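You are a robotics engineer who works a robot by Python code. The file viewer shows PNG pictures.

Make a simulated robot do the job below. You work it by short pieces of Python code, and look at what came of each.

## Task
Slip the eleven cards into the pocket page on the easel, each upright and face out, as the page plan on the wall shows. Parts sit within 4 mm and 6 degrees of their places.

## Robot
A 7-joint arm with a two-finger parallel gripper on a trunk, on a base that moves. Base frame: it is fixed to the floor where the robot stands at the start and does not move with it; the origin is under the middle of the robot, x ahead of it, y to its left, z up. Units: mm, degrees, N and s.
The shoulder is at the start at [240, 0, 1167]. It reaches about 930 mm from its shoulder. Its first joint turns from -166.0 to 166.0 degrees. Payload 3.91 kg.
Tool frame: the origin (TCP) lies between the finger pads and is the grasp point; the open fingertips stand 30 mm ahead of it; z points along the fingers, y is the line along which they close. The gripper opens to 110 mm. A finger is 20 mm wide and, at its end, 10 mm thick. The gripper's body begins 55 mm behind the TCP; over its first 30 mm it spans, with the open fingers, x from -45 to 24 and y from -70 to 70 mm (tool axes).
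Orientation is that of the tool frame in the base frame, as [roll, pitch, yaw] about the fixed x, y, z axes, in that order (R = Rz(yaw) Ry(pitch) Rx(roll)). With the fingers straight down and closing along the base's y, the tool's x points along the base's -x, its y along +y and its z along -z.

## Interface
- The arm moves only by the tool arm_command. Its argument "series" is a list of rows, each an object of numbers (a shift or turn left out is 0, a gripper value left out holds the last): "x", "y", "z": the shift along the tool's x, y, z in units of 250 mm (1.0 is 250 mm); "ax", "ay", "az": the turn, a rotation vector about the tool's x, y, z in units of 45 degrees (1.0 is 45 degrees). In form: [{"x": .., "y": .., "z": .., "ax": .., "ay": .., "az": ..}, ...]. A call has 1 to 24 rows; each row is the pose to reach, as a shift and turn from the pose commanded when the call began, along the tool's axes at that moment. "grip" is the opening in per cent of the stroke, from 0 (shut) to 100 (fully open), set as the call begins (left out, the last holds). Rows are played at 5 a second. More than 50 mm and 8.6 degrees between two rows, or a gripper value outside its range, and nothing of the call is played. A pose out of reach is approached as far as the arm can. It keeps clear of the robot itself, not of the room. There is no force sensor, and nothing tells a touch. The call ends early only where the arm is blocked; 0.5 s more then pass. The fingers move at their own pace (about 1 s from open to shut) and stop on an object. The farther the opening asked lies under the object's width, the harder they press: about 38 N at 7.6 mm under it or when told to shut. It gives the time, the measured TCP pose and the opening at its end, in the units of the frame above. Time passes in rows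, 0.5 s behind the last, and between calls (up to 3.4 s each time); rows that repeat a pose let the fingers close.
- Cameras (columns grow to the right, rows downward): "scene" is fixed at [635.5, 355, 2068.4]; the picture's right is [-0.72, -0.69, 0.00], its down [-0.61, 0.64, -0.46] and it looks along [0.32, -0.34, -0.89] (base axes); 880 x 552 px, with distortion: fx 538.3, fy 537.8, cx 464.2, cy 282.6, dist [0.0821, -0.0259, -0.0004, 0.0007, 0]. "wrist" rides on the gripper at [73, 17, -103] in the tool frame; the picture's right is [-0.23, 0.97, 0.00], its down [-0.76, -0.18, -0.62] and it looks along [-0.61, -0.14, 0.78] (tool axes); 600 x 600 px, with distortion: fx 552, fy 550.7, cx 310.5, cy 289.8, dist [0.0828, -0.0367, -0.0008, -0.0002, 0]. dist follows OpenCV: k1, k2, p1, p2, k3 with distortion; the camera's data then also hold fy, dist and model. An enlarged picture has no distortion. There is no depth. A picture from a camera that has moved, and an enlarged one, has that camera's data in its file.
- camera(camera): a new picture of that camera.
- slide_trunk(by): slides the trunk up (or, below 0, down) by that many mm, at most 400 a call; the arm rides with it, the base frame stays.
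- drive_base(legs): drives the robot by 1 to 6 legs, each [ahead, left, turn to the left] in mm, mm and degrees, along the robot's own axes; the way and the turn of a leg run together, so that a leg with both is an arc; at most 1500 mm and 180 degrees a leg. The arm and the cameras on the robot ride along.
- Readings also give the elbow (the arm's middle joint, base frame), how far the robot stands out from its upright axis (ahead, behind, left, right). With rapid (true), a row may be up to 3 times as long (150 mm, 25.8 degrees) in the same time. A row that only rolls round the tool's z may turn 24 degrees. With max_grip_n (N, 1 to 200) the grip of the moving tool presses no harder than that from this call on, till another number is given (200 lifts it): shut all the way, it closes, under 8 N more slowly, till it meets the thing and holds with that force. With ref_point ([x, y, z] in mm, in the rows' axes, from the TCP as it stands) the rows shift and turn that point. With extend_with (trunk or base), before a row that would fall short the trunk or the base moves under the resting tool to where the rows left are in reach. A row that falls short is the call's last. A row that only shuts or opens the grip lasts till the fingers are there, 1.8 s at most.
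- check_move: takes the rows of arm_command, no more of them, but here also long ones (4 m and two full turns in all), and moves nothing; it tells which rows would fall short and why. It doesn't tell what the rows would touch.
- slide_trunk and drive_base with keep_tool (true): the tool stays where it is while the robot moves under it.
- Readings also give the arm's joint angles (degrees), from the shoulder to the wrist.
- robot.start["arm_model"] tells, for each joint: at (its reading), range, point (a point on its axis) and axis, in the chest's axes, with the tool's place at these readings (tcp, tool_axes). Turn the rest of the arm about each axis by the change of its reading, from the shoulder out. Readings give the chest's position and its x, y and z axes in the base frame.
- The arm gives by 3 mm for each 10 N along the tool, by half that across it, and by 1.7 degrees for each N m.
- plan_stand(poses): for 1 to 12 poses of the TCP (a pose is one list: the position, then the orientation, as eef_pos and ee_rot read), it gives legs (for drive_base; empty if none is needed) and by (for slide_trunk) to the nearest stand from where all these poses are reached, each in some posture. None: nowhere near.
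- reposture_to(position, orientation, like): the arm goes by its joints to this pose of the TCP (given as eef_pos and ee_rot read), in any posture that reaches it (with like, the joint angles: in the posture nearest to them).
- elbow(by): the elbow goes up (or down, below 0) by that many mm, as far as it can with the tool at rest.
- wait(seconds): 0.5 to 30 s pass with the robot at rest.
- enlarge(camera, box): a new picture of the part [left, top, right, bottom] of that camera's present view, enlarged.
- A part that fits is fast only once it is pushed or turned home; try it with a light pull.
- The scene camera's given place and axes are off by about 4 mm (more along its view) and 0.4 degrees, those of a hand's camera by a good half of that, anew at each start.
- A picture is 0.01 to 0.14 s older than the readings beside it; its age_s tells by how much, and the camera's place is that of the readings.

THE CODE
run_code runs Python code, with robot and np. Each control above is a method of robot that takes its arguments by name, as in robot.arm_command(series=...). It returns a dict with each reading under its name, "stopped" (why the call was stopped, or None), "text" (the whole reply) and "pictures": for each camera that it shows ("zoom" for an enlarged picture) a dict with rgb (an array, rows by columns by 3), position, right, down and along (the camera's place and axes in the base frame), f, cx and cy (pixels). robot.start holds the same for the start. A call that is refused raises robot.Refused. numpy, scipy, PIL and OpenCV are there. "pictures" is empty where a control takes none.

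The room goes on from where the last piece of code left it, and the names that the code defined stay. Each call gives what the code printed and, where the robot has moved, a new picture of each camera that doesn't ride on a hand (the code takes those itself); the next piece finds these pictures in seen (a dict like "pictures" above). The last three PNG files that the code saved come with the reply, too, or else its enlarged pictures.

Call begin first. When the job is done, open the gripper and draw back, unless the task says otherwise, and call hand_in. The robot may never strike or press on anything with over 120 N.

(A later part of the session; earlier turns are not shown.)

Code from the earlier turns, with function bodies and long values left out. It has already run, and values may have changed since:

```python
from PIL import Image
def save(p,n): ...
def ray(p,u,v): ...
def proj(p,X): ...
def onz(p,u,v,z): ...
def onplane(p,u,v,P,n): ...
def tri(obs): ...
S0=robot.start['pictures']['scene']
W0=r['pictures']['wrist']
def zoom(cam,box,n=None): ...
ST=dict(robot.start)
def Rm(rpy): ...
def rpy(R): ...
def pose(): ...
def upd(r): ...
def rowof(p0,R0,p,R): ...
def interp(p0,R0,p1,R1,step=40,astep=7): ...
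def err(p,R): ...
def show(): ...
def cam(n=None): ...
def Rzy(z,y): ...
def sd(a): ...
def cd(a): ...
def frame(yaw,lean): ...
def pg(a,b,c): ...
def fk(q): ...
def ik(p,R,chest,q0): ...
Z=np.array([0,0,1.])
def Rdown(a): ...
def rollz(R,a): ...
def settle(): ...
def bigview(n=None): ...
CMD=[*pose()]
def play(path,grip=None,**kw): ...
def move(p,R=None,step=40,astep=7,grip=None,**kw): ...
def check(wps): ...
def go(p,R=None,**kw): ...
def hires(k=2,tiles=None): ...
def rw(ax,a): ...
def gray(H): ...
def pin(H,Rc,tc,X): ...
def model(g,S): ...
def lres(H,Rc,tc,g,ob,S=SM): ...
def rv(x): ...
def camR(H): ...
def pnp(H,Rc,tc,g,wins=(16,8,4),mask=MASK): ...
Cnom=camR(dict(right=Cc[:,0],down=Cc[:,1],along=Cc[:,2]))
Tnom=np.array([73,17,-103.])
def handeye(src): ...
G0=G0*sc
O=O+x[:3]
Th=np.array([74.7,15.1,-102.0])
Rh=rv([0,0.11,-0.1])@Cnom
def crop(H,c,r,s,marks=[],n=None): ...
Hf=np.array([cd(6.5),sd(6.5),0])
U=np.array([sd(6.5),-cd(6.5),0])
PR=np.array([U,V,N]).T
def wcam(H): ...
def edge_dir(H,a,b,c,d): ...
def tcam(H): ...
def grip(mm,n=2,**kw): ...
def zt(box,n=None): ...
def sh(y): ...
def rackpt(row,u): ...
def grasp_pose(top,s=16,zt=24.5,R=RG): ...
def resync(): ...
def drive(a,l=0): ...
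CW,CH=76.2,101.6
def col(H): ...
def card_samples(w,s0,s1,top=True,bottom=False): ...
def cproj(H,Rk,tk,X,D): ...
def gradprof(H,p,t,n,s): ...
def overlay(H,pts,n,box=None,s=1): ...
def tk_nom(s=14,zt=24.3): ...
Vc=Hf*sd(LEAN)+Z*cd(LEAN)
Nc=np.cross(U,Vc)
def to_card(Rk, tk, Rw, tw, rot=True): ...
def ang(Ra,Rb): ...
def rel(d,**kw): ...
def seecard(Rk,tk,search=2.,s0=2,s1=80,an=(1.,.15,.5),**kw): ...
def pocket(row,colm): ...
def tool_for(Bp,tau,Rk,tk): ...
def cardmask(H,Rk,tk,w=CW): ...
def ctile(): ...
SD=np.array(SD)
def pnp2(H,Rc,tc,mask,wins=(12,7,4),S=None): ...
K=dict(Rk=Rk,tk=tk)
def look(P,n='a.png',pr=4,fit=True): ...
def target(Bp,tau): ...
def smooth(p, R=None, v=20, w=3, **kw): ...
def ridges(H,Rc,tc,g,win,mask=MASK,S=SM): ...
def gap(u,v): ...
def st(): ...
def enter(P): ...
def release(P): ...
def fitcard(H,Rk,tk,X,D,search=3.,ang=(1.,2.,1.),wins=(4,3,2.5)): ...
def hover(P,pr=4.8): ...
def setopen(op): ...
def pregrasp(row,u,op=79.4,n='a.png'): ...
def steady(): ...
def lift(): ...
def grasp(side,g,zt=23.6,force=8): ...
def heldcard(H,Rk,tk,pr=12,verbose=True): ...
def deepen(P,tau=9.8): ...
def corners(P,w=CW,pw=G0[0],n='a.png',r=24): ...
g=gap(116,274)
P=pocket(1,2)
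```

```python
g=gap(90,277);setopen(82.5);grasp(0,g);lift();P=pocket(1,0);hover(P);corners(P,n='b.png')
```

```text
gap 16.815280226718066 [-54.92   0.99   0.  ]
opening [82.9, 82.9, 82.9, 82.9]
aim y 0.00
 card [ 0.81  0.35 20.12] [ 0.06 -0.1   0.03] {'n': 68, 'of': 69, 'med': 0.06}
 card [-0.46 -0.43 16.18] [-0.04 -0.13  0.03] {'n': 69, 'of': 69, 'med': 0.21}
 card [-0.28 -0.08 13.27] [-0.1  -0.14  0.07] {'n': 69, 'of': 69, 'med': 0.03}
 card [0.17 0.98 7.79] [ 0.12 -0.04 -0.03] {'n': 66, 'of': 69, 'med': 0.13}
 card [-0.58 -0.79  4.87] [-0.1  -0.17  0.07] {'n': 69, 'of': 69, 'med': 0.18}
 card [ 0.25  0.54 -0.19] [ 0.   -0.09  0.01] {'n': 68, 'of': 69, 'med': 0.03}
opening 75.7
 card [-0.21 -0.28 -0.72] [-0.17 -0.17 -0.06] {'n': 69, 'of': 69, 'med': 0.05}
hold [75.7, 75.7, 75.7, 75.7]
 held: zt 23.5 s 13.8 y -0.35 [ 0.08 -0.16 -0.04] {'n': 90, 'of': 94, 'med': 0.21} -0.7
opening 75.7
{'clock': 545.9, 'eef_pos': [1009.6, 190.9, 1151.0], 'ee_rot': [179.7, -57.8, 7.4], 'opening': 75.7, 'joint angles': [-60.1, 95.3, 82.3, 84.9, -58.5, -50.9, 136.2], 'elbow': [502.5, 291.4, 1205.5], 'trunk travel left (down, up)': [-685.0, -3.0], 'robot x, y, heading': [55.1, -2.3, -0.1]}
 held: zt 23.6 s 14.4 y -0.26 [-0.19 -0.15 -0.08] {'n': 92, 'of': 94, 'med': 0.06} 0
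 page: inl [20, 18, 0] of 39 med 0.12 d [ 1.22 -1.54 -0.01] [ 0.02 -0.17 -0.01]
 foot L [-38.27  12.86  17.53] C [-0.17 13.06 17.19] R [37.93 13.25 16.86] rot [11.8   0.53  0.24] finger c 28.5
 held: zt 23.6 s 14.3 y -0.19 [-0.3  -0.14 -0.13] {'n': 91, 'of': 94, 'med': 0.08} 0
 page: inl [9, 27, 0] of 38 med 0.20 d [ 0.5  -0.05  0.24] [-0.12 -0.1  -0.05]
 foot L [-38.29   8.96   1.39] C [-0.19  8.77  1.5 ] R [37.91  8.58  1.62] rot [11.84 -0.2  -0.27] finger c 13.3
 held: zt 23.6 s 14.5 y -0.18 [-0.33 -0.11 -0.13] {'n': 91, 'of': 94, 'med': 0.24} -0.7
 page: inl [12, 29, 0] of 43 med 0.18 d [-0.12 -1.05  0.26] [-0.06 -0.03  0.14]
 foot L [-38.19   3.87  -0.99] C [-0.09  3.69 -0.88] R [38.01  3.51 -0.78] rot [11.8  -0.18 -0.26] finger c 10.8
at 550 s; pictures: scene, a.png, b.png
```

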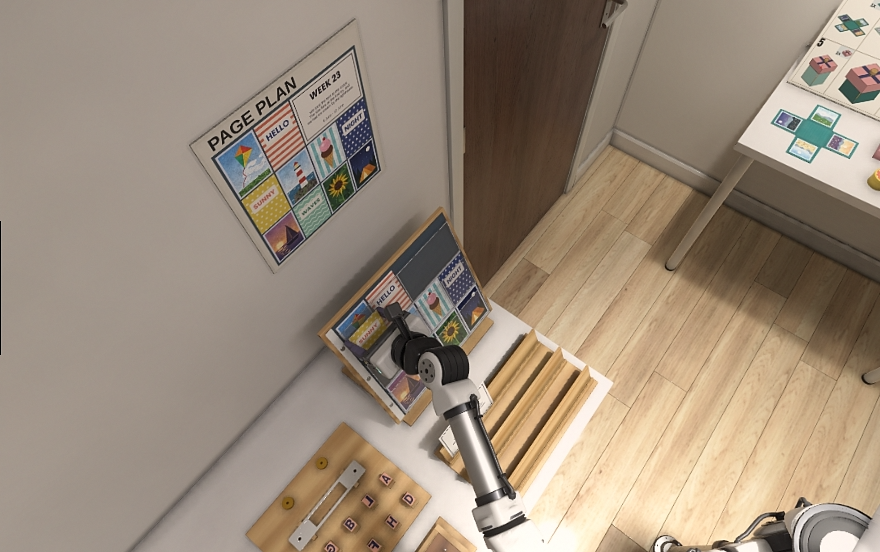

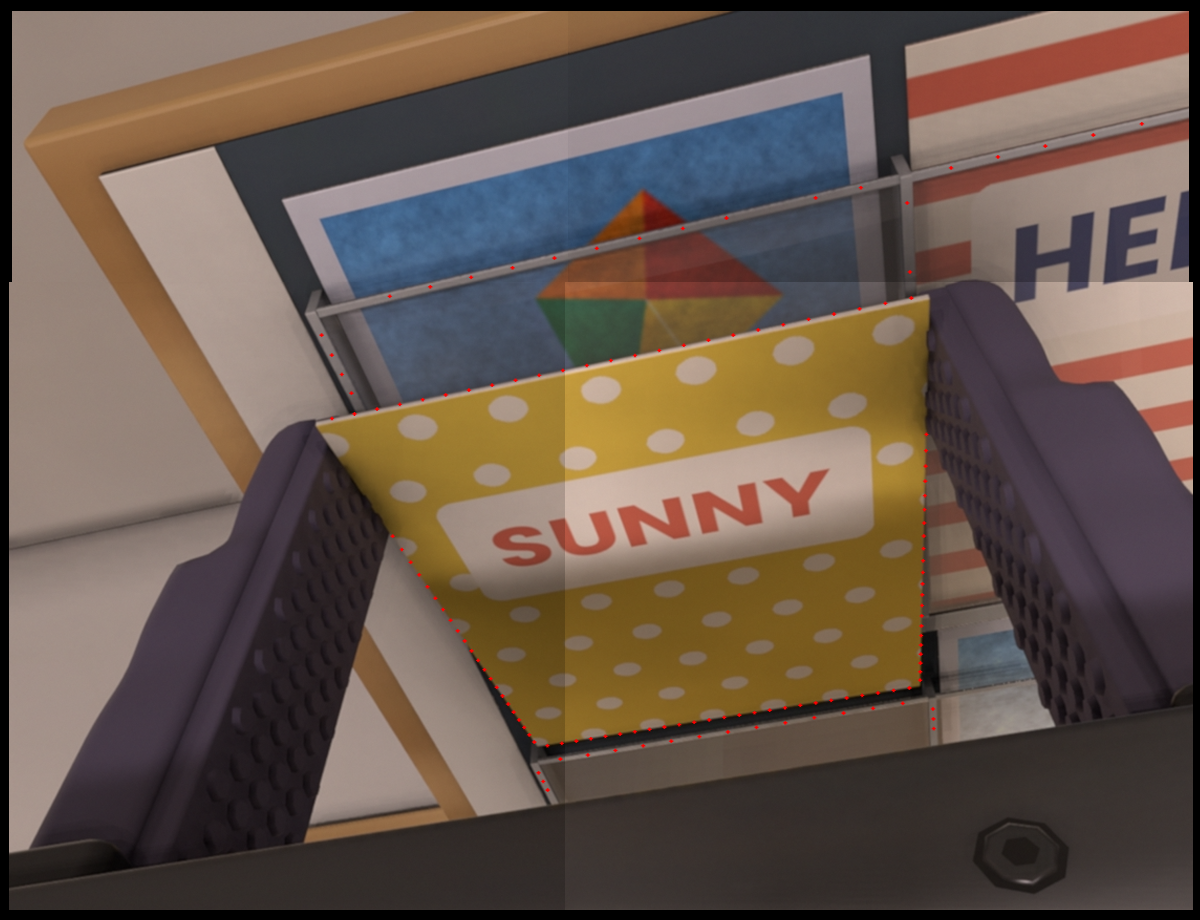

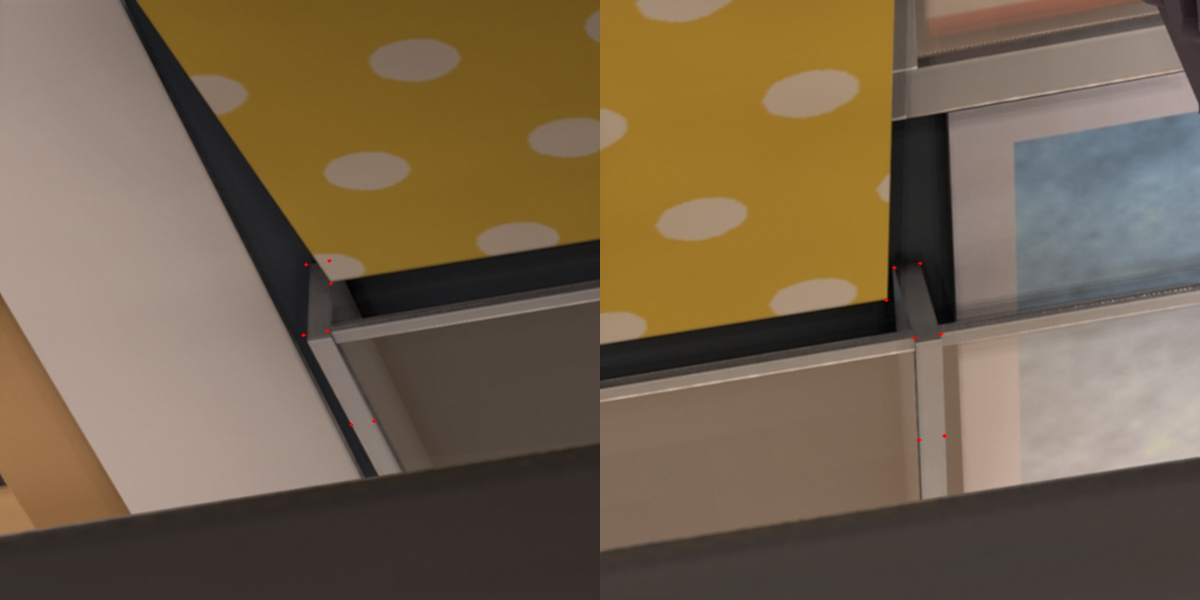

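```python
smooth(*target(P+[0,3,-2.7],12),v=3,w=1.5);settle();look(P,None,pr=2)
enter(P);deepen(P,10.1);release(P)
```

```text
held: zt 23.7 s 15.1 y -0.19 [-0.56 -0.14 -0.1 ] {'n': 91, 'of': 94, 'med': 0.21} 0
 page: inl [9, 28, 0] of 40 med 0.15 d [-1.13  1.75 -0.12] [-0.   -0.07  0.08]
 foot L [-38.61   3.7   -3.01] C [-0.51  3.91 -3.07] R [37.59  4.12 -3.13] rot [11.85  0.12  0.31] finger c 8.6
 held: zt 23.8 s 14.1 y -0.19 [-0.72 -0.13 -0.12] {'n': 68, 'of': 69, 'med': 0.2} 0
 page: inl [17, 18, 0] of 35 med 0.07 d [ 0.33 -1.04  1.08] [ 0.02 -0.12  0.07]
 foot L [-38.11  -4.3   -2.84] C [-0.01 -4.1  -2.91] R [38.09 -3.91 -2.98] rot [11.83  0.14  0.28] finger c 9.1
 held: zt 23.8 s 14.1 y -0.29 [-0.67 -0.21 -0.03] {'n': 68, 'of': 69, 'med': 0.23} 0
 page: inl [28, 16, 0] of 44 med 0.07 d [ 0.89 -1.07  0.43] [ 0.   -0.12  0.12]
 foot L [-38.   -10.67  -3.31] C [  0.1  -10.81  -3.15] R [ 38.2  -10.96  -2.99] rot [11.58 -0.27 -0.2 ] finger c 8.5
 held: zt 23.7 s 14.2 y -0.24 [-0.42 -0.13 -0.07] {'n': 66, 'of': 69, 'med': 0.22} 0
 page: inl [34, 13, 0] of 47 med 0.05 d [-1.25  0.35  0.4 ] [ 0.04 -0.01  0.12]
 foot L [-38.72 -17.8   -4.47] C [ -0.62 -17.96  -4.66] R [ 37.48 -18.12  -4.85] rot [10.38  0.26 -0.26] finger c 4.6
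at 561 s; pictures: scene, b.png, c.png
```

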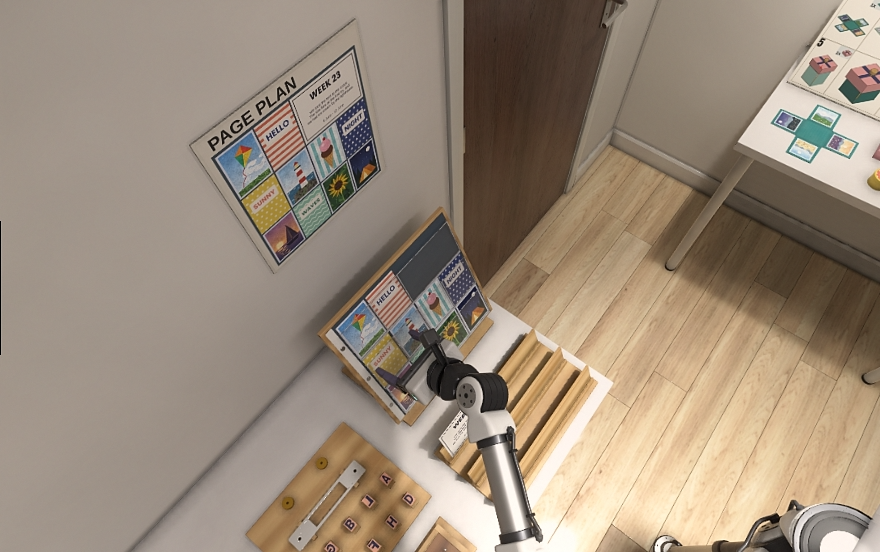

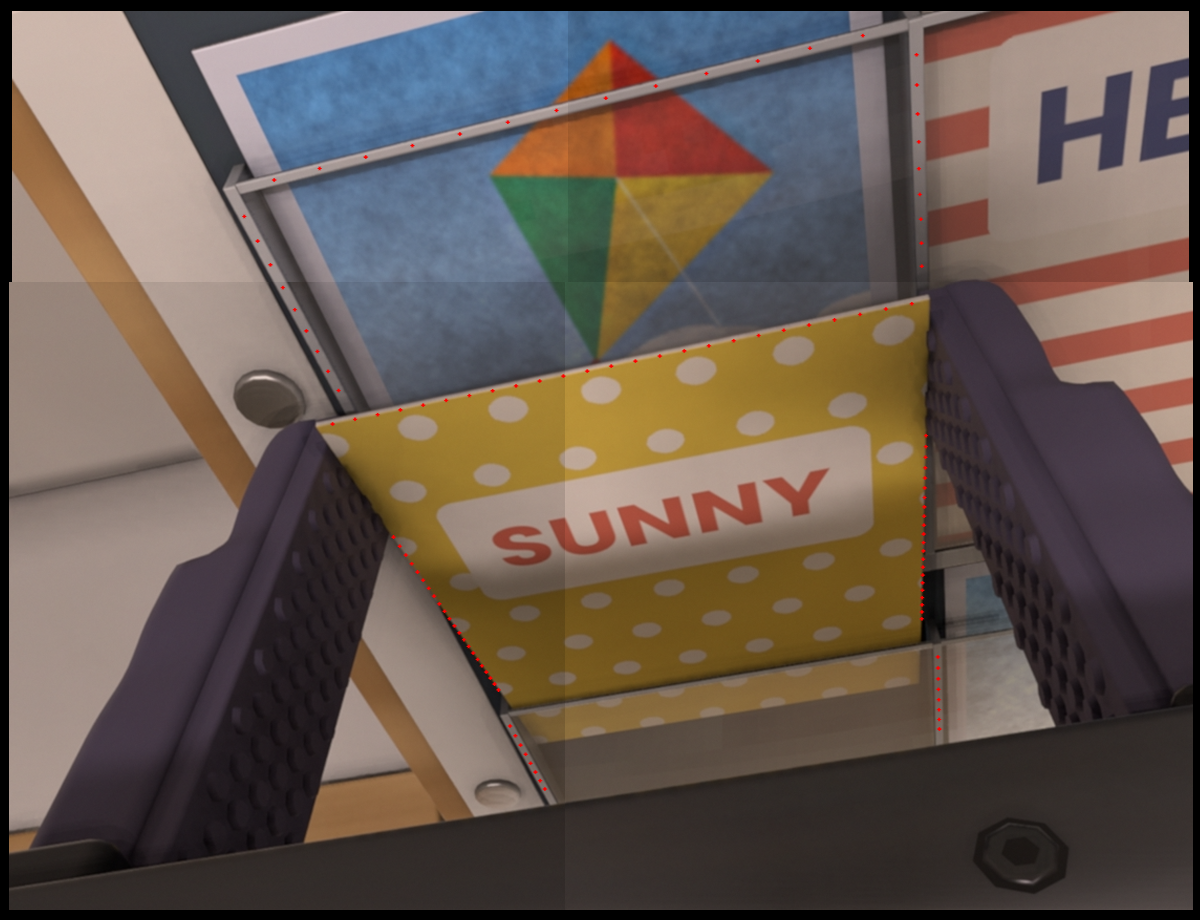

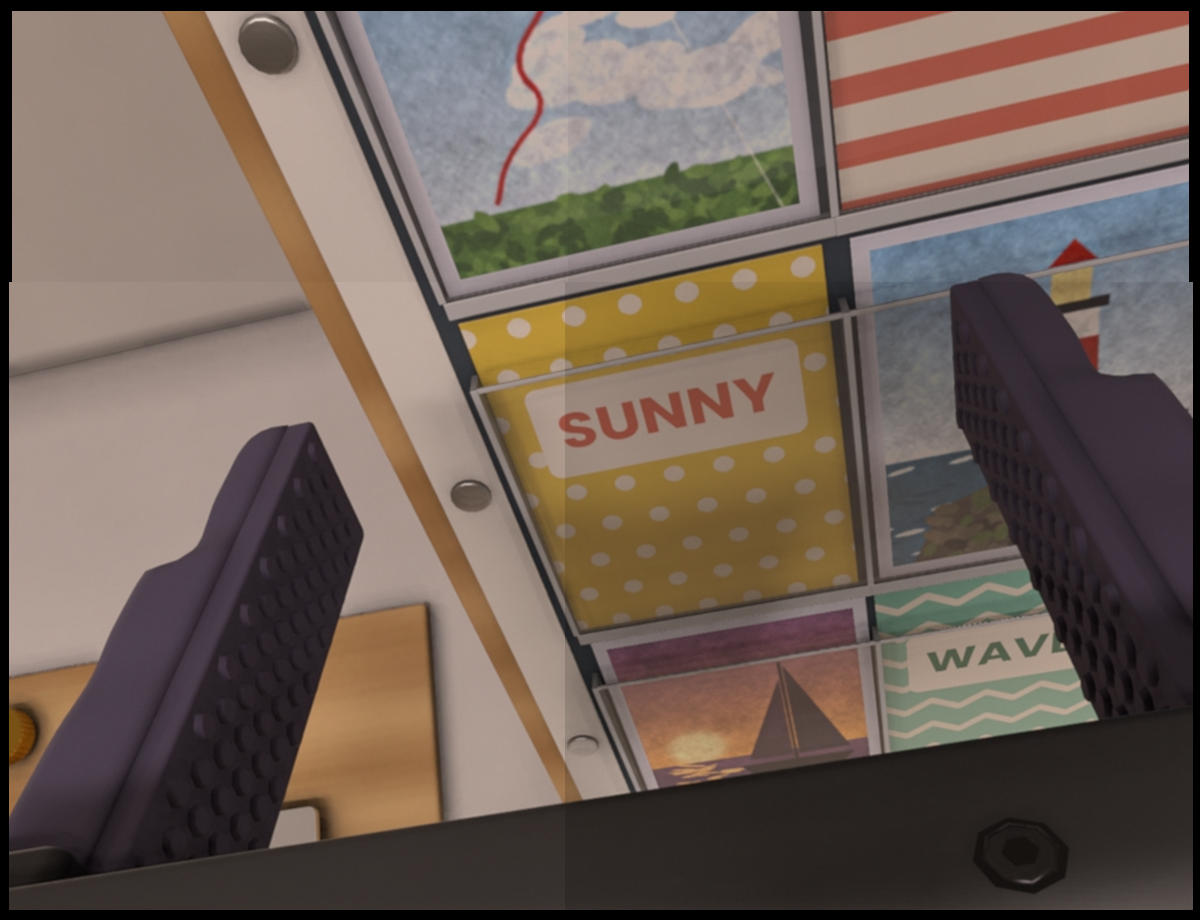

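```python
print('leg',onz(wcam(W0),132,48,0),'table corner',onz(S0,612,381,800),onz(S0,612,381,800)@Hf,onz(S0,470,552,800))
for uv in[(130,551),(318,355)]:print('wall',onz(S0,*uv,800)@Hf)
# wall from the poster's lower left corner, seen by both cameras
WW=156.4
def Rpinch(Rcard,psi):
    u,v,n=Rcard.T;return Rzy(u*sd(psi)-v*cd(psi),n)
RCR=np.array([U,Vc,Nc]).T
def pick_pose(psi,dep=13,u=-43.6):
    R=Rpinch(RCR,psi);tip=rackpt(2,u)-Vc*dep;return tip-R[:,2]*28.4,R
def place_pose(psi,B,tau,dep=13):
    Rw=PR@rv([tau,0,0]);R=Rpinch(Rw,psi);tip=O+PR@(np.array([80.2,107.9,0])+B)+Rw[:,1]*(CH-dep);return tip-R[:,2]*28.4,R
q0=np.array([-50,100,80,60,-90,-90,60.])
for psi in(35,45):
  for bx,by in[(230,0),(260,0),(260,100),(240,200)]:
    print(psi,bx,by)
    for nm,(p,R) in[('pick',pick_pose(psi)),('hover',place_pose(psi,[0,13,15],13)),('mouth',place_pose(psi,[0,4,-3],13)),('in',place_pose(psi,[0,-18,-4],11))]:
        q,e,el=ik(p,R,np.array([140+bx,by,1167]),q0);print('  ',nm,q.round(0),'%.1f'%e,el.round(0),'wrist h %.0f'%((p-205*R[:,2])@Hf))
```

```text
leg [ 690.12 -132.81    0.  ] table corner [ 650.16 -176.81  800.  ] 625.9660139117026 [648.17 324.37 800.  ]
wall 1243.324251989637
wall 1237.5396046369103
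35 230 0
   pick [ -79.  105.  117.  102. -143.  -70. -101.] 0.0 [ 570.  339. 1244.] wrist h 912
   hover [ -28.  109.   81.   30. -132. -110. -119.] 0.0 [ 785.  128. 1292.] wrist h 1129
   mouth [ -24.  108.   79.   23. -127. -112. -116.] 0.0 [ 796.  106. 1283.] wrist h 1142
   in [ -28.  106.   82.   30. -131. -109. -118.] 0.0 [ 791.  128. 1273.] wrist h 1143
35 260 0
   pick [ -82.  107.  118.  107. -143.  -68. -101.] 0.0 [ 578.  342. 1256.] wrist h 912
   hover [ -38.  111.   83.   48. -139. -103. -124.] 0.0 [ 784.  180. 1300.] wrist h 1129
   mouth [ -36.  109.   83.   45. -138. -104. -123.] 0.0 [ 793.  172. 1291.] wrist h 1142
   in [ -38.  108.   85.   49. -139. -102. -123.] 0.0 [ 791.  181. 1283.] wrist h 1143
35 260 100
   pick [ -75.  110.  118.  117. -145.  -55. -110.] 0.0 [ 619.  425. 1274.] wrist h 912
   hover [ -33.  111.   82.   54. -139.  -96. -133.] 0.0 [ 800.  250. 1303.] wrist h 1129
   mouth [ -31.  110.   83.   52. -138.  -96. -132.] 0.0 [ 807.  243. 1294.] wrist h 1142
   in [ -32.  109.   85.   54. -139.  -95. -132.] 0.0 [ 806.  251. 1287.] wrist h 1143
35 240 200
   pick [ -62.  111.  119.  120. -147.  -45. -119.] 0.0 [ 669.  486. 1281.] wrist h 912
   hover [ -18.  110.   81.   44. -132.  -95. -138.] 0.0 [ 811.  270. 1294.] wrist h 1129
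   mouth [ -16.  108.   81.   41. -130.  -96. -136.] 0.0 [ 817.  260. 1284.] wrist h 1142
   in [ -18.  107.   83.   44. -133.  -94. -137.] 0.0 [ 817.  272. 1277.] wrist h 1143
45 230 0
   pick [ -76.   44.   56.  124. -107. -115.  172.] 226.7 [564. 251. 924.] wrist h 904
   hover [ -35.  106.   77.   39. -138. -103. -122.] 0.0 [ 773.  167. 1274.] wrist h 1124
   mouth [ -32.  104.   77.   34. -135. -105. -120.] 0.0 [ 783.  153. 1265.] wrist h 1136
   in [ -34.  103.   79.   38. -138. -103. -121.] 0.0 [ 779.  166. 1255.] wrist h 1136
45 260 0
   pick [ -80.   44.   58.  127. -109. -115.  172.] 221.7 [577. 254. 921.] wrist h 904
   hover [ -43.  107.   80.   53. -144.  -97. -125.] 0.0 [ 773.  209. 1281.] wrist h 1124
   mouth [ -41.  106.   80.   50. -143.  -98. -124.] 0.0 [ 782.  201. 1271.] wrist h 1136
   in [ -43.  105.   82.   53. -144.  -96. -124.] 0.0 [ 779.  209. 1263.] wrist h 1136
45 260 100
   pick [ -72.   40.   60.  132. -102. -115.  172.] 174.6 [606. 321. 901.] wrist h 904
   hover [ -38.  108.   80.   60. -145.  -88. -133.] 0.0 [ 789.  283. 1286.] wrist h 1124
   mouth [ -37.  107.   81.   58. -143.  -88. -131.] 0.0 [ 796.  276. 1277.] wrist h 1136
   in [ -38.  106.   83.   60. -145.  -87. -132.] 0.0 [ 794.  284. 1270.] wrist h 1136
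45 240 200
   pick [-59. 117. 130. 119.   4.  40.  89.] 0.0 [ 675.  468. 1311.] wrist h 904
   hover [ -25.  108.   80.   54. -140.  -85. -138.] 0.0 [ 803.  314. 1282.] wrist h 1124
   mouth [ -24.  106.   80.   51. -138.  -86. -136.] 0.0 [ 809.  306. 1272.] wrist h 1136
   in [ -25.  105.   82.   54. -140.  -84. -136.] 0.0 [ 809.  315. 1264.] wrist h 1136
at 561 s; pictures: none, as the robot has not moved
```

```python
resync();grip(40,1,max_grip_n=200)
Rd=Rdown(80);pp=np.array([680,200,1150.])
smooth(np.array([800,200,1150.]),Rdown(55),v=45,w=7);smooth(pp,Rd,v=45,w=7);show()
for a in(-90,-180,-270):
    smooth(pp,rollz(Rd,a),v=45,w=8);print(ST['joint angles'])
settle();print(ST['text'])
```

```text
{'clock': 565.5, 'eef_pos': [679.6, 201.6, 1150.0], 'ee_rot': [179.8, -9.8, 6.5], 'opening': 40.3, 'joint angles': [-90.9, 105.9, 71.2, 115.4, -107.2, -91.2, 144.8], 'elbow': [322.7, 344.3, 1279.7], 'trunk travel left (down, up)': [-685.0, -3.0], 'robot x, y, heading': [55.1, -2.3, -0.1]}
[-91.9, 109.5, 73.2, 115.3, -109.4, -87.7, 55.9]
[-91.7, 109.5, 73.0, 115.1, -109.5, -87.9, -34.0]
[-91.9, 109.6, 73.0, 115.5, -109.4, -87.6, -124.2]
clock: 577.5
eef_pos: [681.2, 201.2, 1150.1]
ee_rot: [-170.0, -0.1, -83.7]
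opening: 40.3
joint angles: [-91.9, 109.6, 73.0, 115.5, -109.4, -87.7, -124.1]
elbow: [318.9, 339.1, 1301.0]
trunk travel left (down, up): [-685.0, -3.0]
robot x, y, heading: [55.1, -2.3, -0.1]
stands out: [676.0, 340.0, 412.0, 340.0]
chest position: [191.8, -0.2, 1169.1]
chest axes: [[1.0, -0.0019, 0.0], [0.0019, 1.0, 0.0], [0.0, 0.0, 1.0]]
at 578 s; pictures: scene
```

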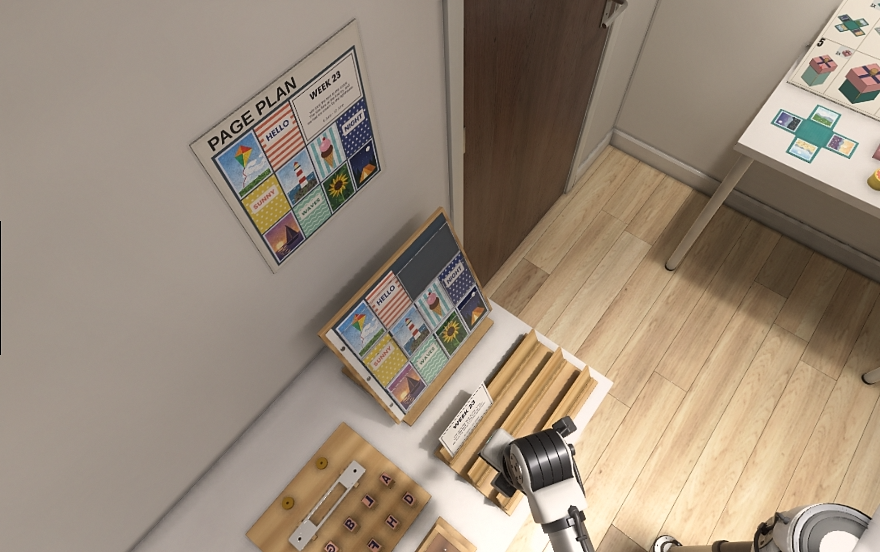

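```python
drive(205);print(ST['text'])
PSI=40
pk,Rpk=pick_pose(PSI)
wp=[(pk+Vc*120+Nc*30,Rpk),(pk+Vc*40,Rpk),(pk,Rpk),(pk+Vc*70,Rpk),(pk+Vc*70+Z*90,Rpk),place_pose(PSI,[0,20,70],13),place_pose(PSI,[0,13,15],13),place_pose(PSI,[0,4,-3],13),place_pose(PSI,[0,-20,-4],10)]
print(check(wp));print([w[0] for w in wp])
```

```text
clock: 580.0
eef_pos: [880.7, 200.5, 1150.3]
ee_rot: [-170.0, -0.1, -83.8]
opening: 40.3
joint angles: [-91.9, 109.6, 73.0, 115.5, -109.4, -87.7, -124.1]
elbow: [514.9, 334.4, 1300.2]
trunk travel left (down, up): [-684.0, -2.0]
robot x, y, heading: [253.3, 0.6, -0.3]
stands out: [676.0, 340.0, 412.0, 340.0]
chest position: [390.6, 0.3, 1169.3]
chest axes: [[1.0, -0.0038, 0.0001], [0.0038, 1.0, 0.0], [-0.0001, 0.0, 1.0]]
every row is in reach
[array([ 854.77,  159.64, 1042.55]), array([855.59, 159.74, 957.12]), array([842.  , 158.19, 919.53]), array([865.79, 160.9 , 985.31]), array([ 865.79,  160.9 , 1075.31]), array([1052.46,   12.11, 1288.35]), array([1099.04,   17.42, 1258.76]), array([1111.47,   18.84, 1243.  ]), array([1107.88,   18.43, 1219.48])]
at 580 s; pictures: scene
```

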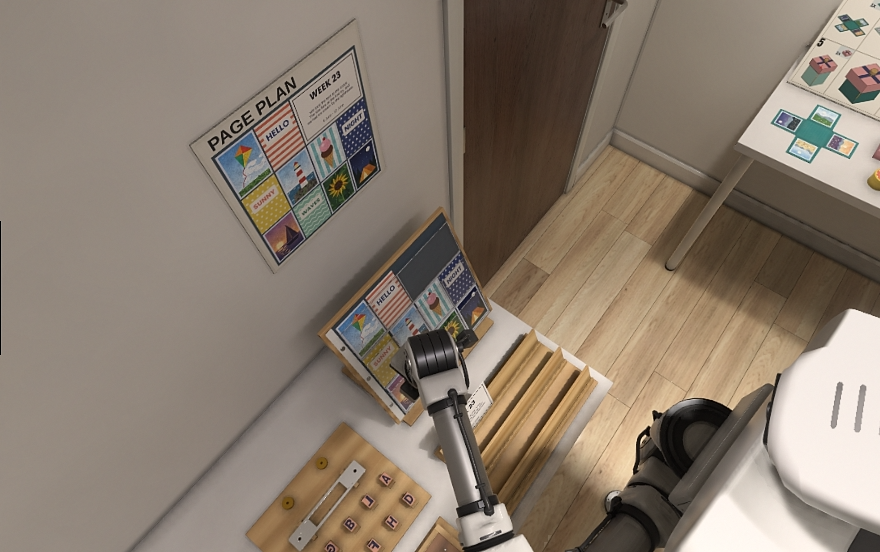

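```python
grip(30,1,max_grip_n=200)
smooth(pk+Vc*130+Nc*20,Rpk,v=30,w=5);smooth(pk+Vc*45,Rpk,v=20);settle();show()
H=hires();Hw=wcam(H)
top=rackpt(2,-43.7);X=np.array([top+U*a-Vc*s for a in(-78.2,78.2) for s in np.linspace(0,100,11)]+[top+U*a for a in np.linspace(-78,78,21)])
overlay(H,proj(Hw,X),'a.png');
```

```text
{'clock': 587.8, 'eef_pos': [857.7, 159.8, 962.4], 'ee_rot': [154.5, -36.9, -67.5], 'opening': 30.2, 'joint angles': [-88.4, 82.5, 92.7, 102.6, -126.0, -90.0, -118.3], 'elbow': [541.8, 353.1, 1122.4], 'trunk travel left (down, up)': [-684.0, -2.0], 'robot x, y, heading': [253.3, 0.6, -0.3]}
at 588 s; pictures: scene, a.png
```

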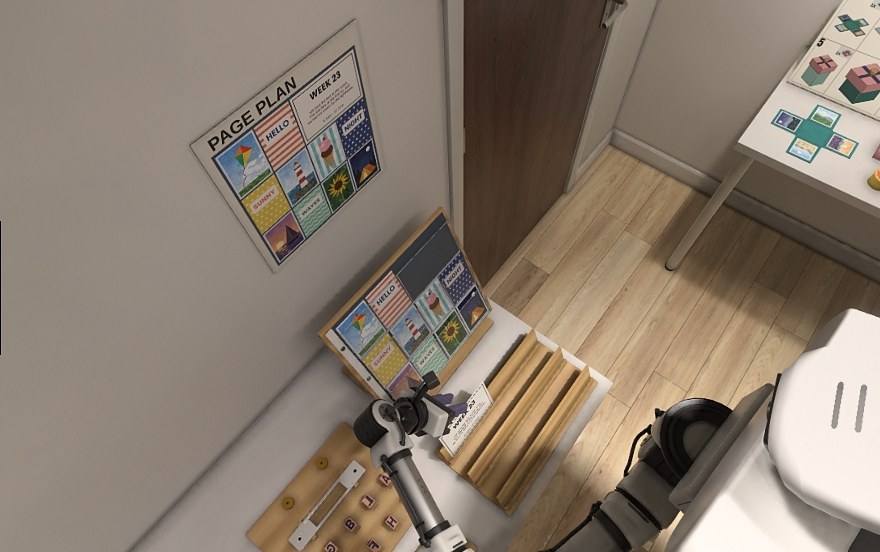

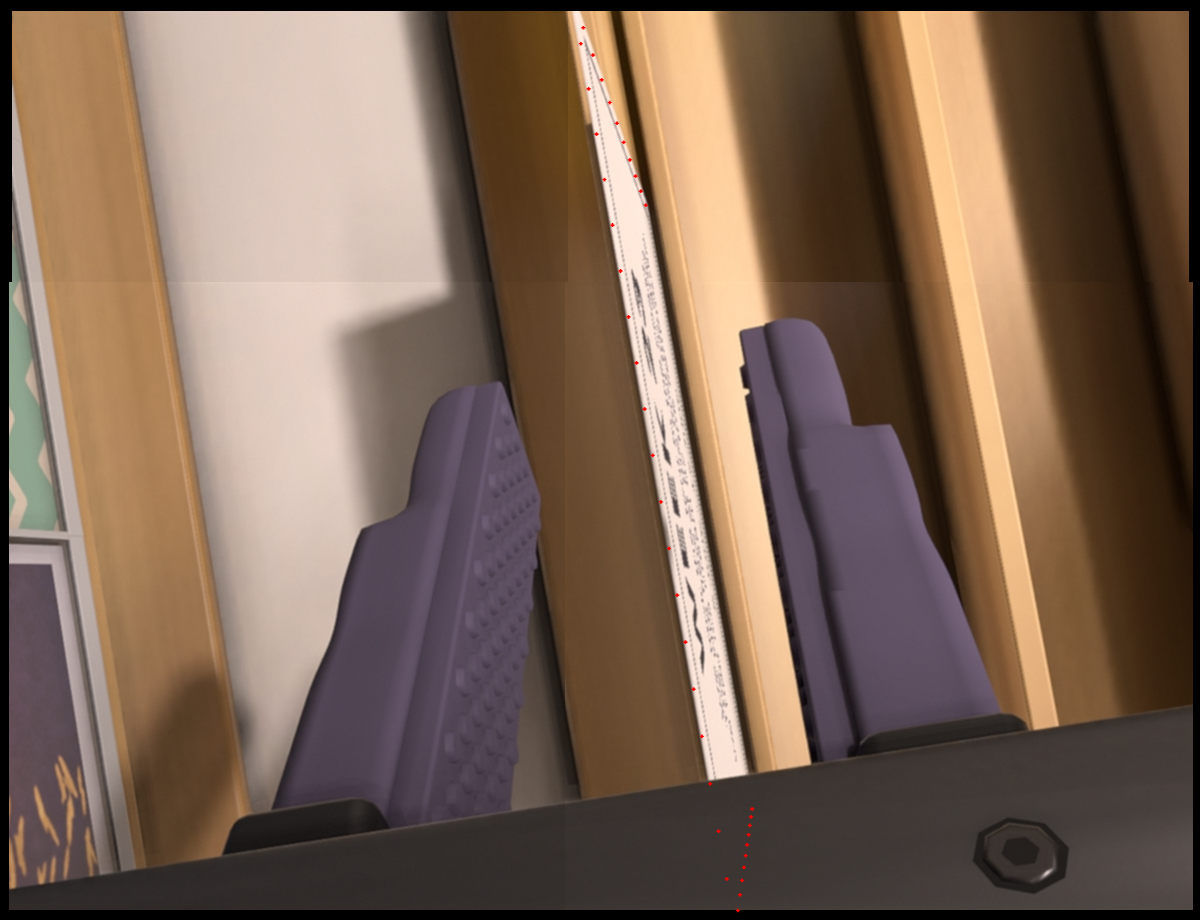

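```python
smooth(pk+Vc*15+Nc*.3,Rpk,v=10);smooth(pk+Nc*.3,Rpk,v=5);settle();show()
H=hires();Hw=wcam(H);overlay(H,proj(Hw,X),'a.png');HP0=Hw
zoom('scene',[425,370,515,470],'b.png');
```

```text
{'clock': 591.2, 'eef_pos': [841.0, 158.2, 921.6], 'ee_rot': [154.6, -37.0, -67.4], 'opening': 30.2, 'joint angles': [-90.7, 79.3, 96.4, 104.1, -121.9, -88.2, -116.5], 'elbow': [525.8, 355.7, 1099.6], 'trunk travel left (down, up)': [-684.0, -2.0], 'robot x, y, heading': [253.3, 0.6, -0.3]}
at 591 s; pictures: scene, a.png, b.png
```

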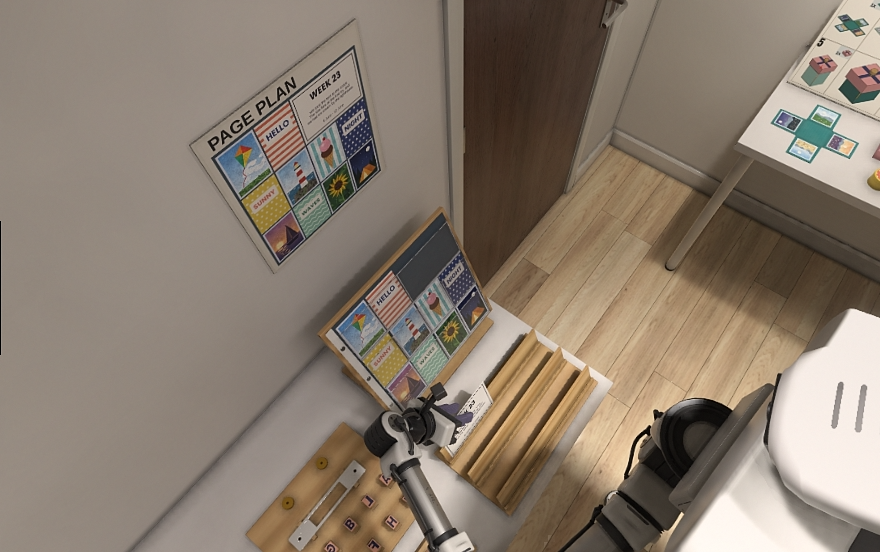

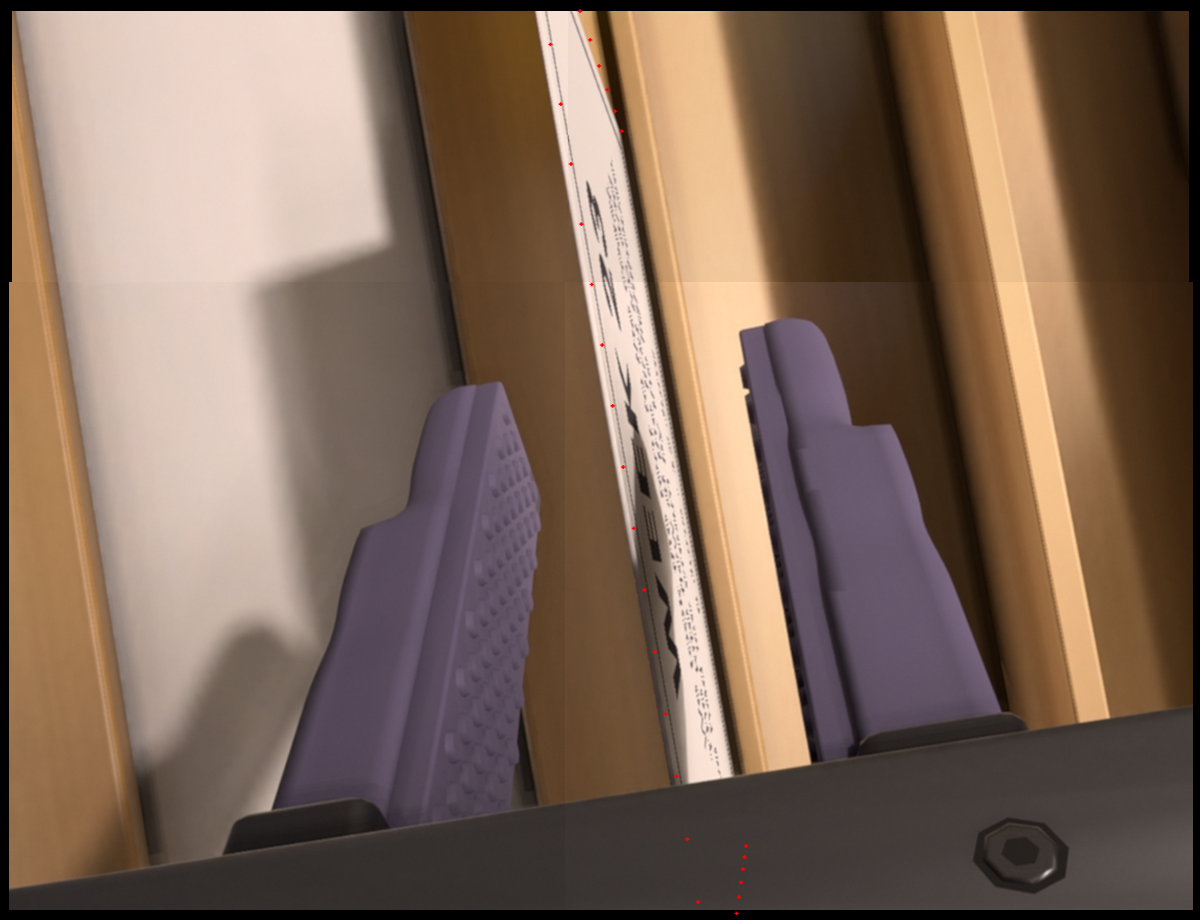

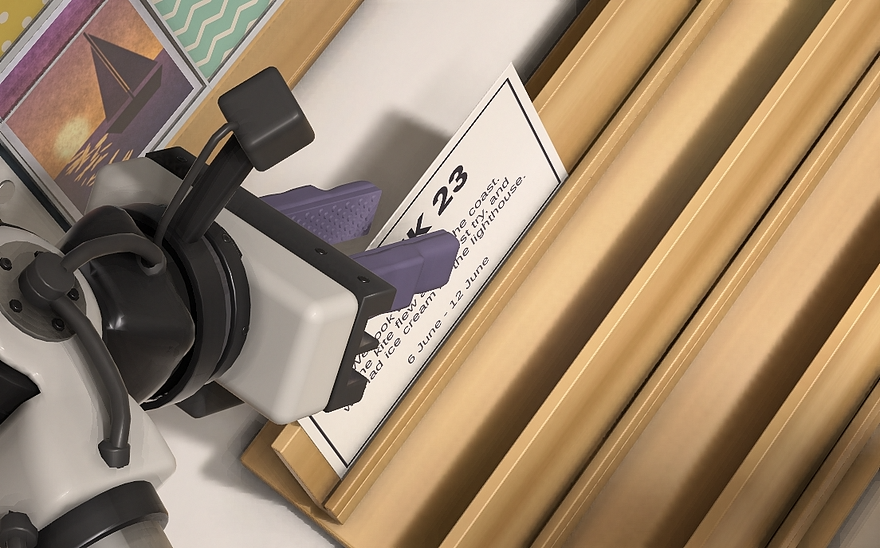

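```python
def toolpose():
    c=cam();R=camR(c)@Cnom.T;return c['position']-R@Tnom,R
p,R=toolpose();print('card in tool',R.T@(top-p),ang(Rpk,R),'nominal',Rpk.T@(top-pk))
p2,R2=pose();print('by eef',R2.T@(top-p2))
grip(7,6,max_grip_n=200);settle();print(ST['opening'])
grip(0,8,max_grip_n=20);o=[]
for i in range(4):settle();o.append(ST['opening'])
print(o)
p,R=toolpose();p2,R2=pose();print(R.T@(top-p),R2.T@(top-p2),ang(Rpk,R),ang(Rpk,R2))
H=hires();Hw=wcam(H);overlay(H,proj(Hw,X),'a.png');HP1=Hw
ZP=zoom('scene',[425,370,515,470],'b.png');
```

```text
card in tool [ 7.72 -1.43 19.8 ] [ 0.17 -0.07 -0.25] nominal [ 8.28 -0.   18.38]
by eef [ 7.38 -1.6  19.68]
6.3
[0.1, 0.1, 0.1, 0.1]
[ 7.79 -1.44 19.84] [ 7.32 -1.64 19.75] [ 0.17 -0.1  -0.26] [ 0.07 -0.11 -0.13]
at 598 s; pictures: scene, a.png, b.png
```

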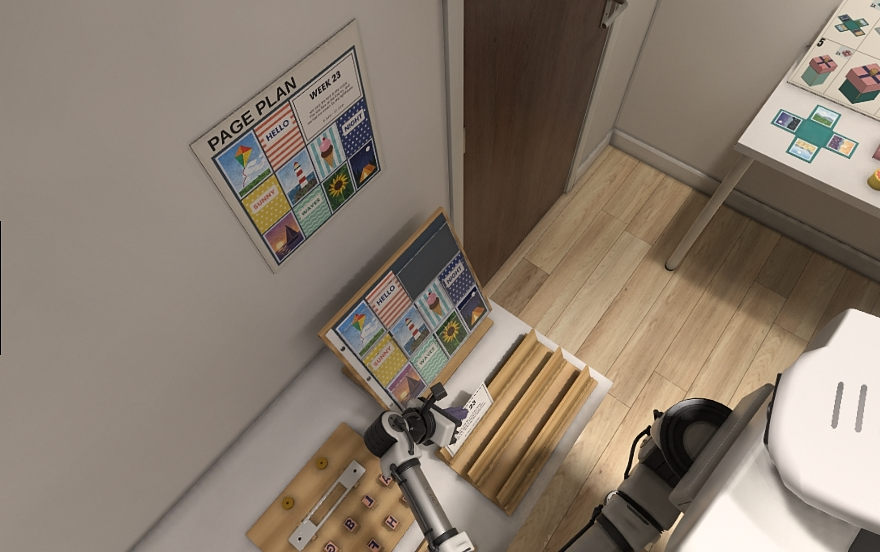

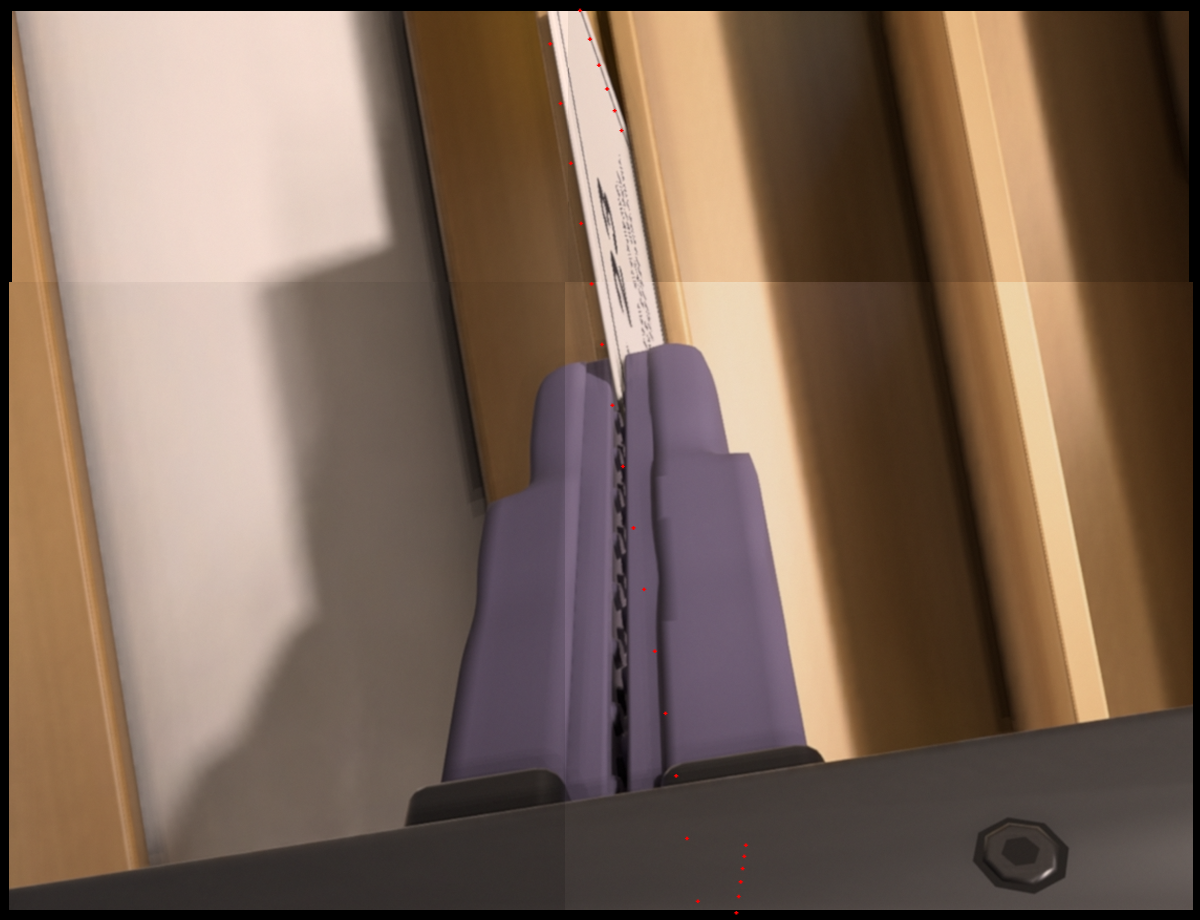

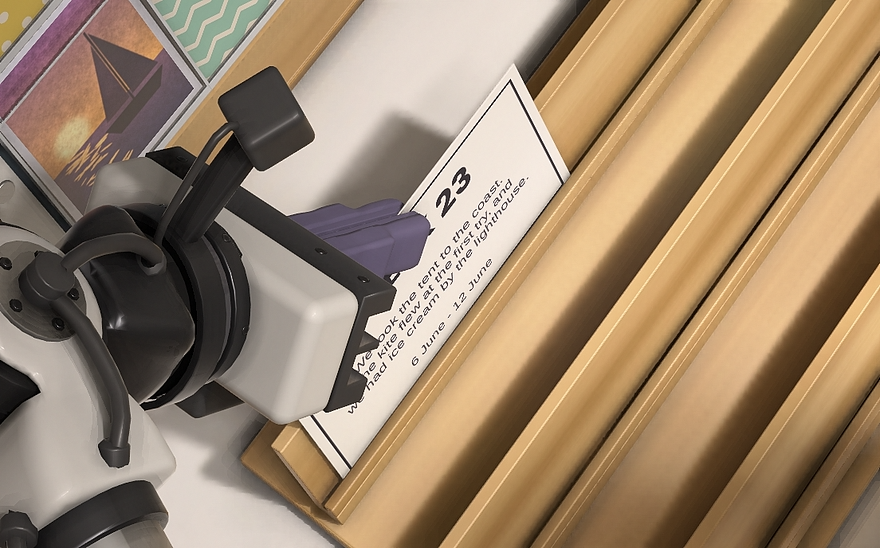

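```python
Rk=Rpk.T@RCR;tk=np.array([7.6,.05,19.8]);K.update(Rk=Rk,tk=tk)
p0=CMD[0].copy();smooth(p0+Vc*22,v=7);smooth(p0+Vc*70+Nc*6+Z*70,v=20);settle();show()
def cardpts(n=11): 
    return np.array([[a,-s,0] for a in(-WW/2,WW/2) for s in np.linspace(0,CH,n)]+[[a,-s,0] for s in(0,CH) for a in np.linspace(-WW/2,WW/2,2*n-1)])@K['Rk'].T+K['tk']
z=zoom('wrist',[250,0,370,120]);a=overlay(z,pin(z,Rh,Th,cardpts()),None)
z=zoom('wrist',[250,80,370,200]);b=overlay(z,pin(z,Rh,Th,cardpts()),None);Image.fromarray(np.hstack([a,b])).save('a.png')
p,R=toolpose();c=proj(S0,p+R@(K['tk']-K['Rk'][:,1]*50))[0];print(c)
ZL=zoom('scene',[c[0]-50,c[1]-55,c[0]+50,c[1]+55]);overlay(ZL,proj(ZL,cardpts()@R.T+p),'b.png');
```

```text
{'clock': 601.9, 'eef_pos': [860.7, 160.5, 1060.3], 'ee_rot': [154.6, -37.1, -67.4], 'opening': 0.1, 'joint angles': [-87.4, 89.8, 84.2, 102.4, -135.1, -94.4, -123.4], 'elbow': [542.8, 355.2, 1169.7], 'trunk travel left (down, up)': [-684.0, -2.0], 'robot x, y, heading': [253.3, 0.6, -0.3]}
[463.78 396.29]
at 602 s; pictures: scene, a.png, b.png
```

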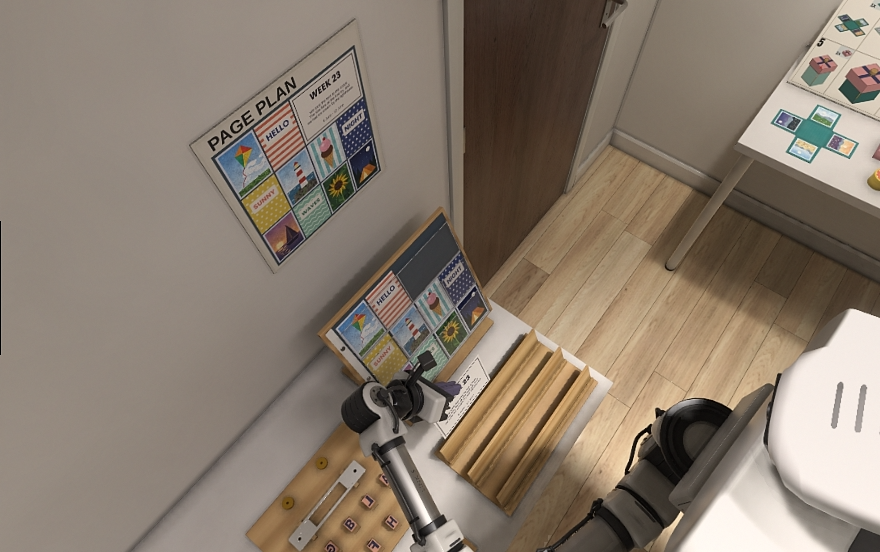

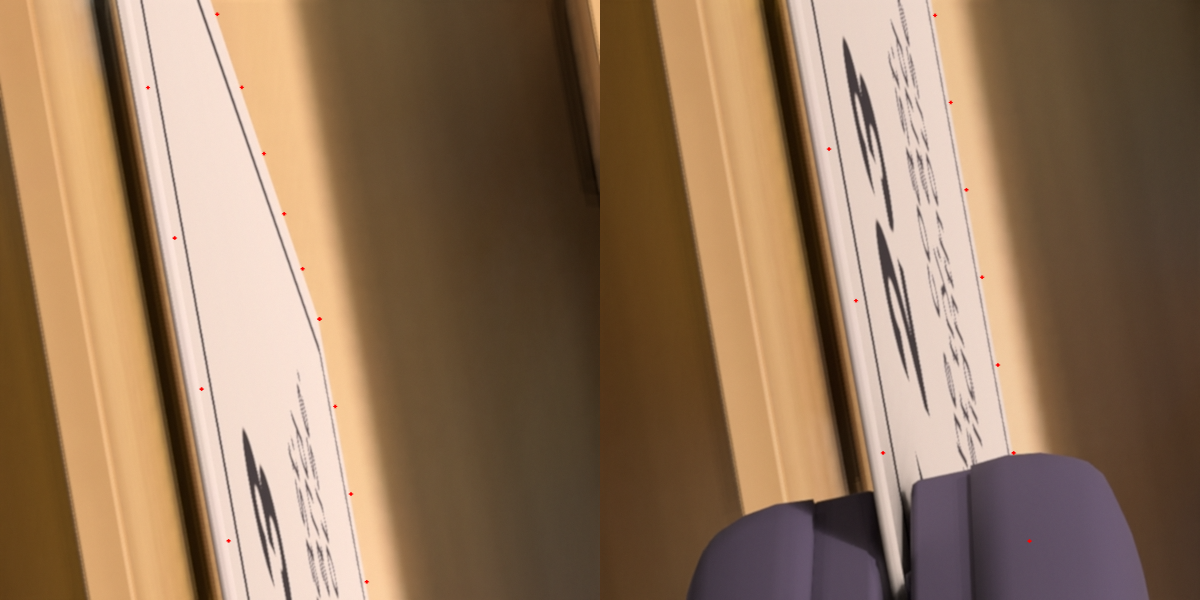

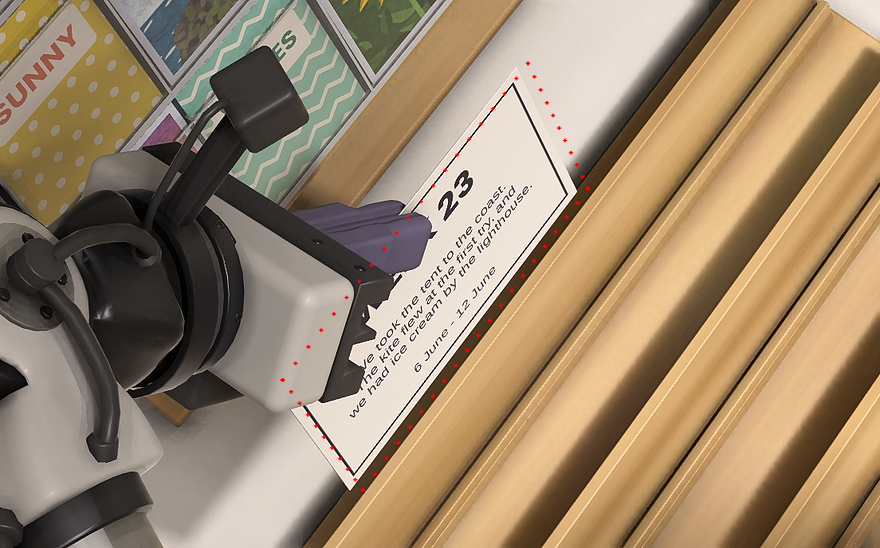

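```python
P=np.array([80.2,G0[1],0])
p,R=tool_for(P+[0,22,75],14,K['Rk'],K['tk']);smooth(p,R,v=22,w=3)
p,R=tool_for(P+[0,14,16],14,K['Rk'],K['tk']);smooth(p,R,v=10);settle();show()
H=hires();Hw=wcam(H);Rc0,tc0=PR.T@camR(Hw),PR.T@(Hw['position']-O)
Xm,_=model(G0,SD);uv=pin(H,Rc0,tc0,Xm);overlay(H,np.r_[uv[(abs(uv)<3000).all(1)],pin(H,Rh,Th,cardpts())],'a.png')
c=proj(S0,O+PR@(P+[0,20,0]))[0];print(c)
ZS=zoom('scene',[c[0]-55,c[1]-60,c[0]+55,c[1]+60],'b.png')
```

```text
{'clock': 609.6, 'eef_pos': [1096.6, 17.9, 1265.0], 'ee_rot': [165.6, -39.1, -74.4], 'opening': 0.1, 'joint angles': [-38.9, 106.2, 73.8, 48.1, -134.3, -103.3, -126.3], 'elbow': [781.0, 187.1, 1279.1], 'trunk travel left (down, up)': [-684.0, -2.0], 'robot x, y, heading': [253.3, 0.6, -0.3]}
[420.67 240.59]
at 610 s; pictures: scene, a.png, b.png
```

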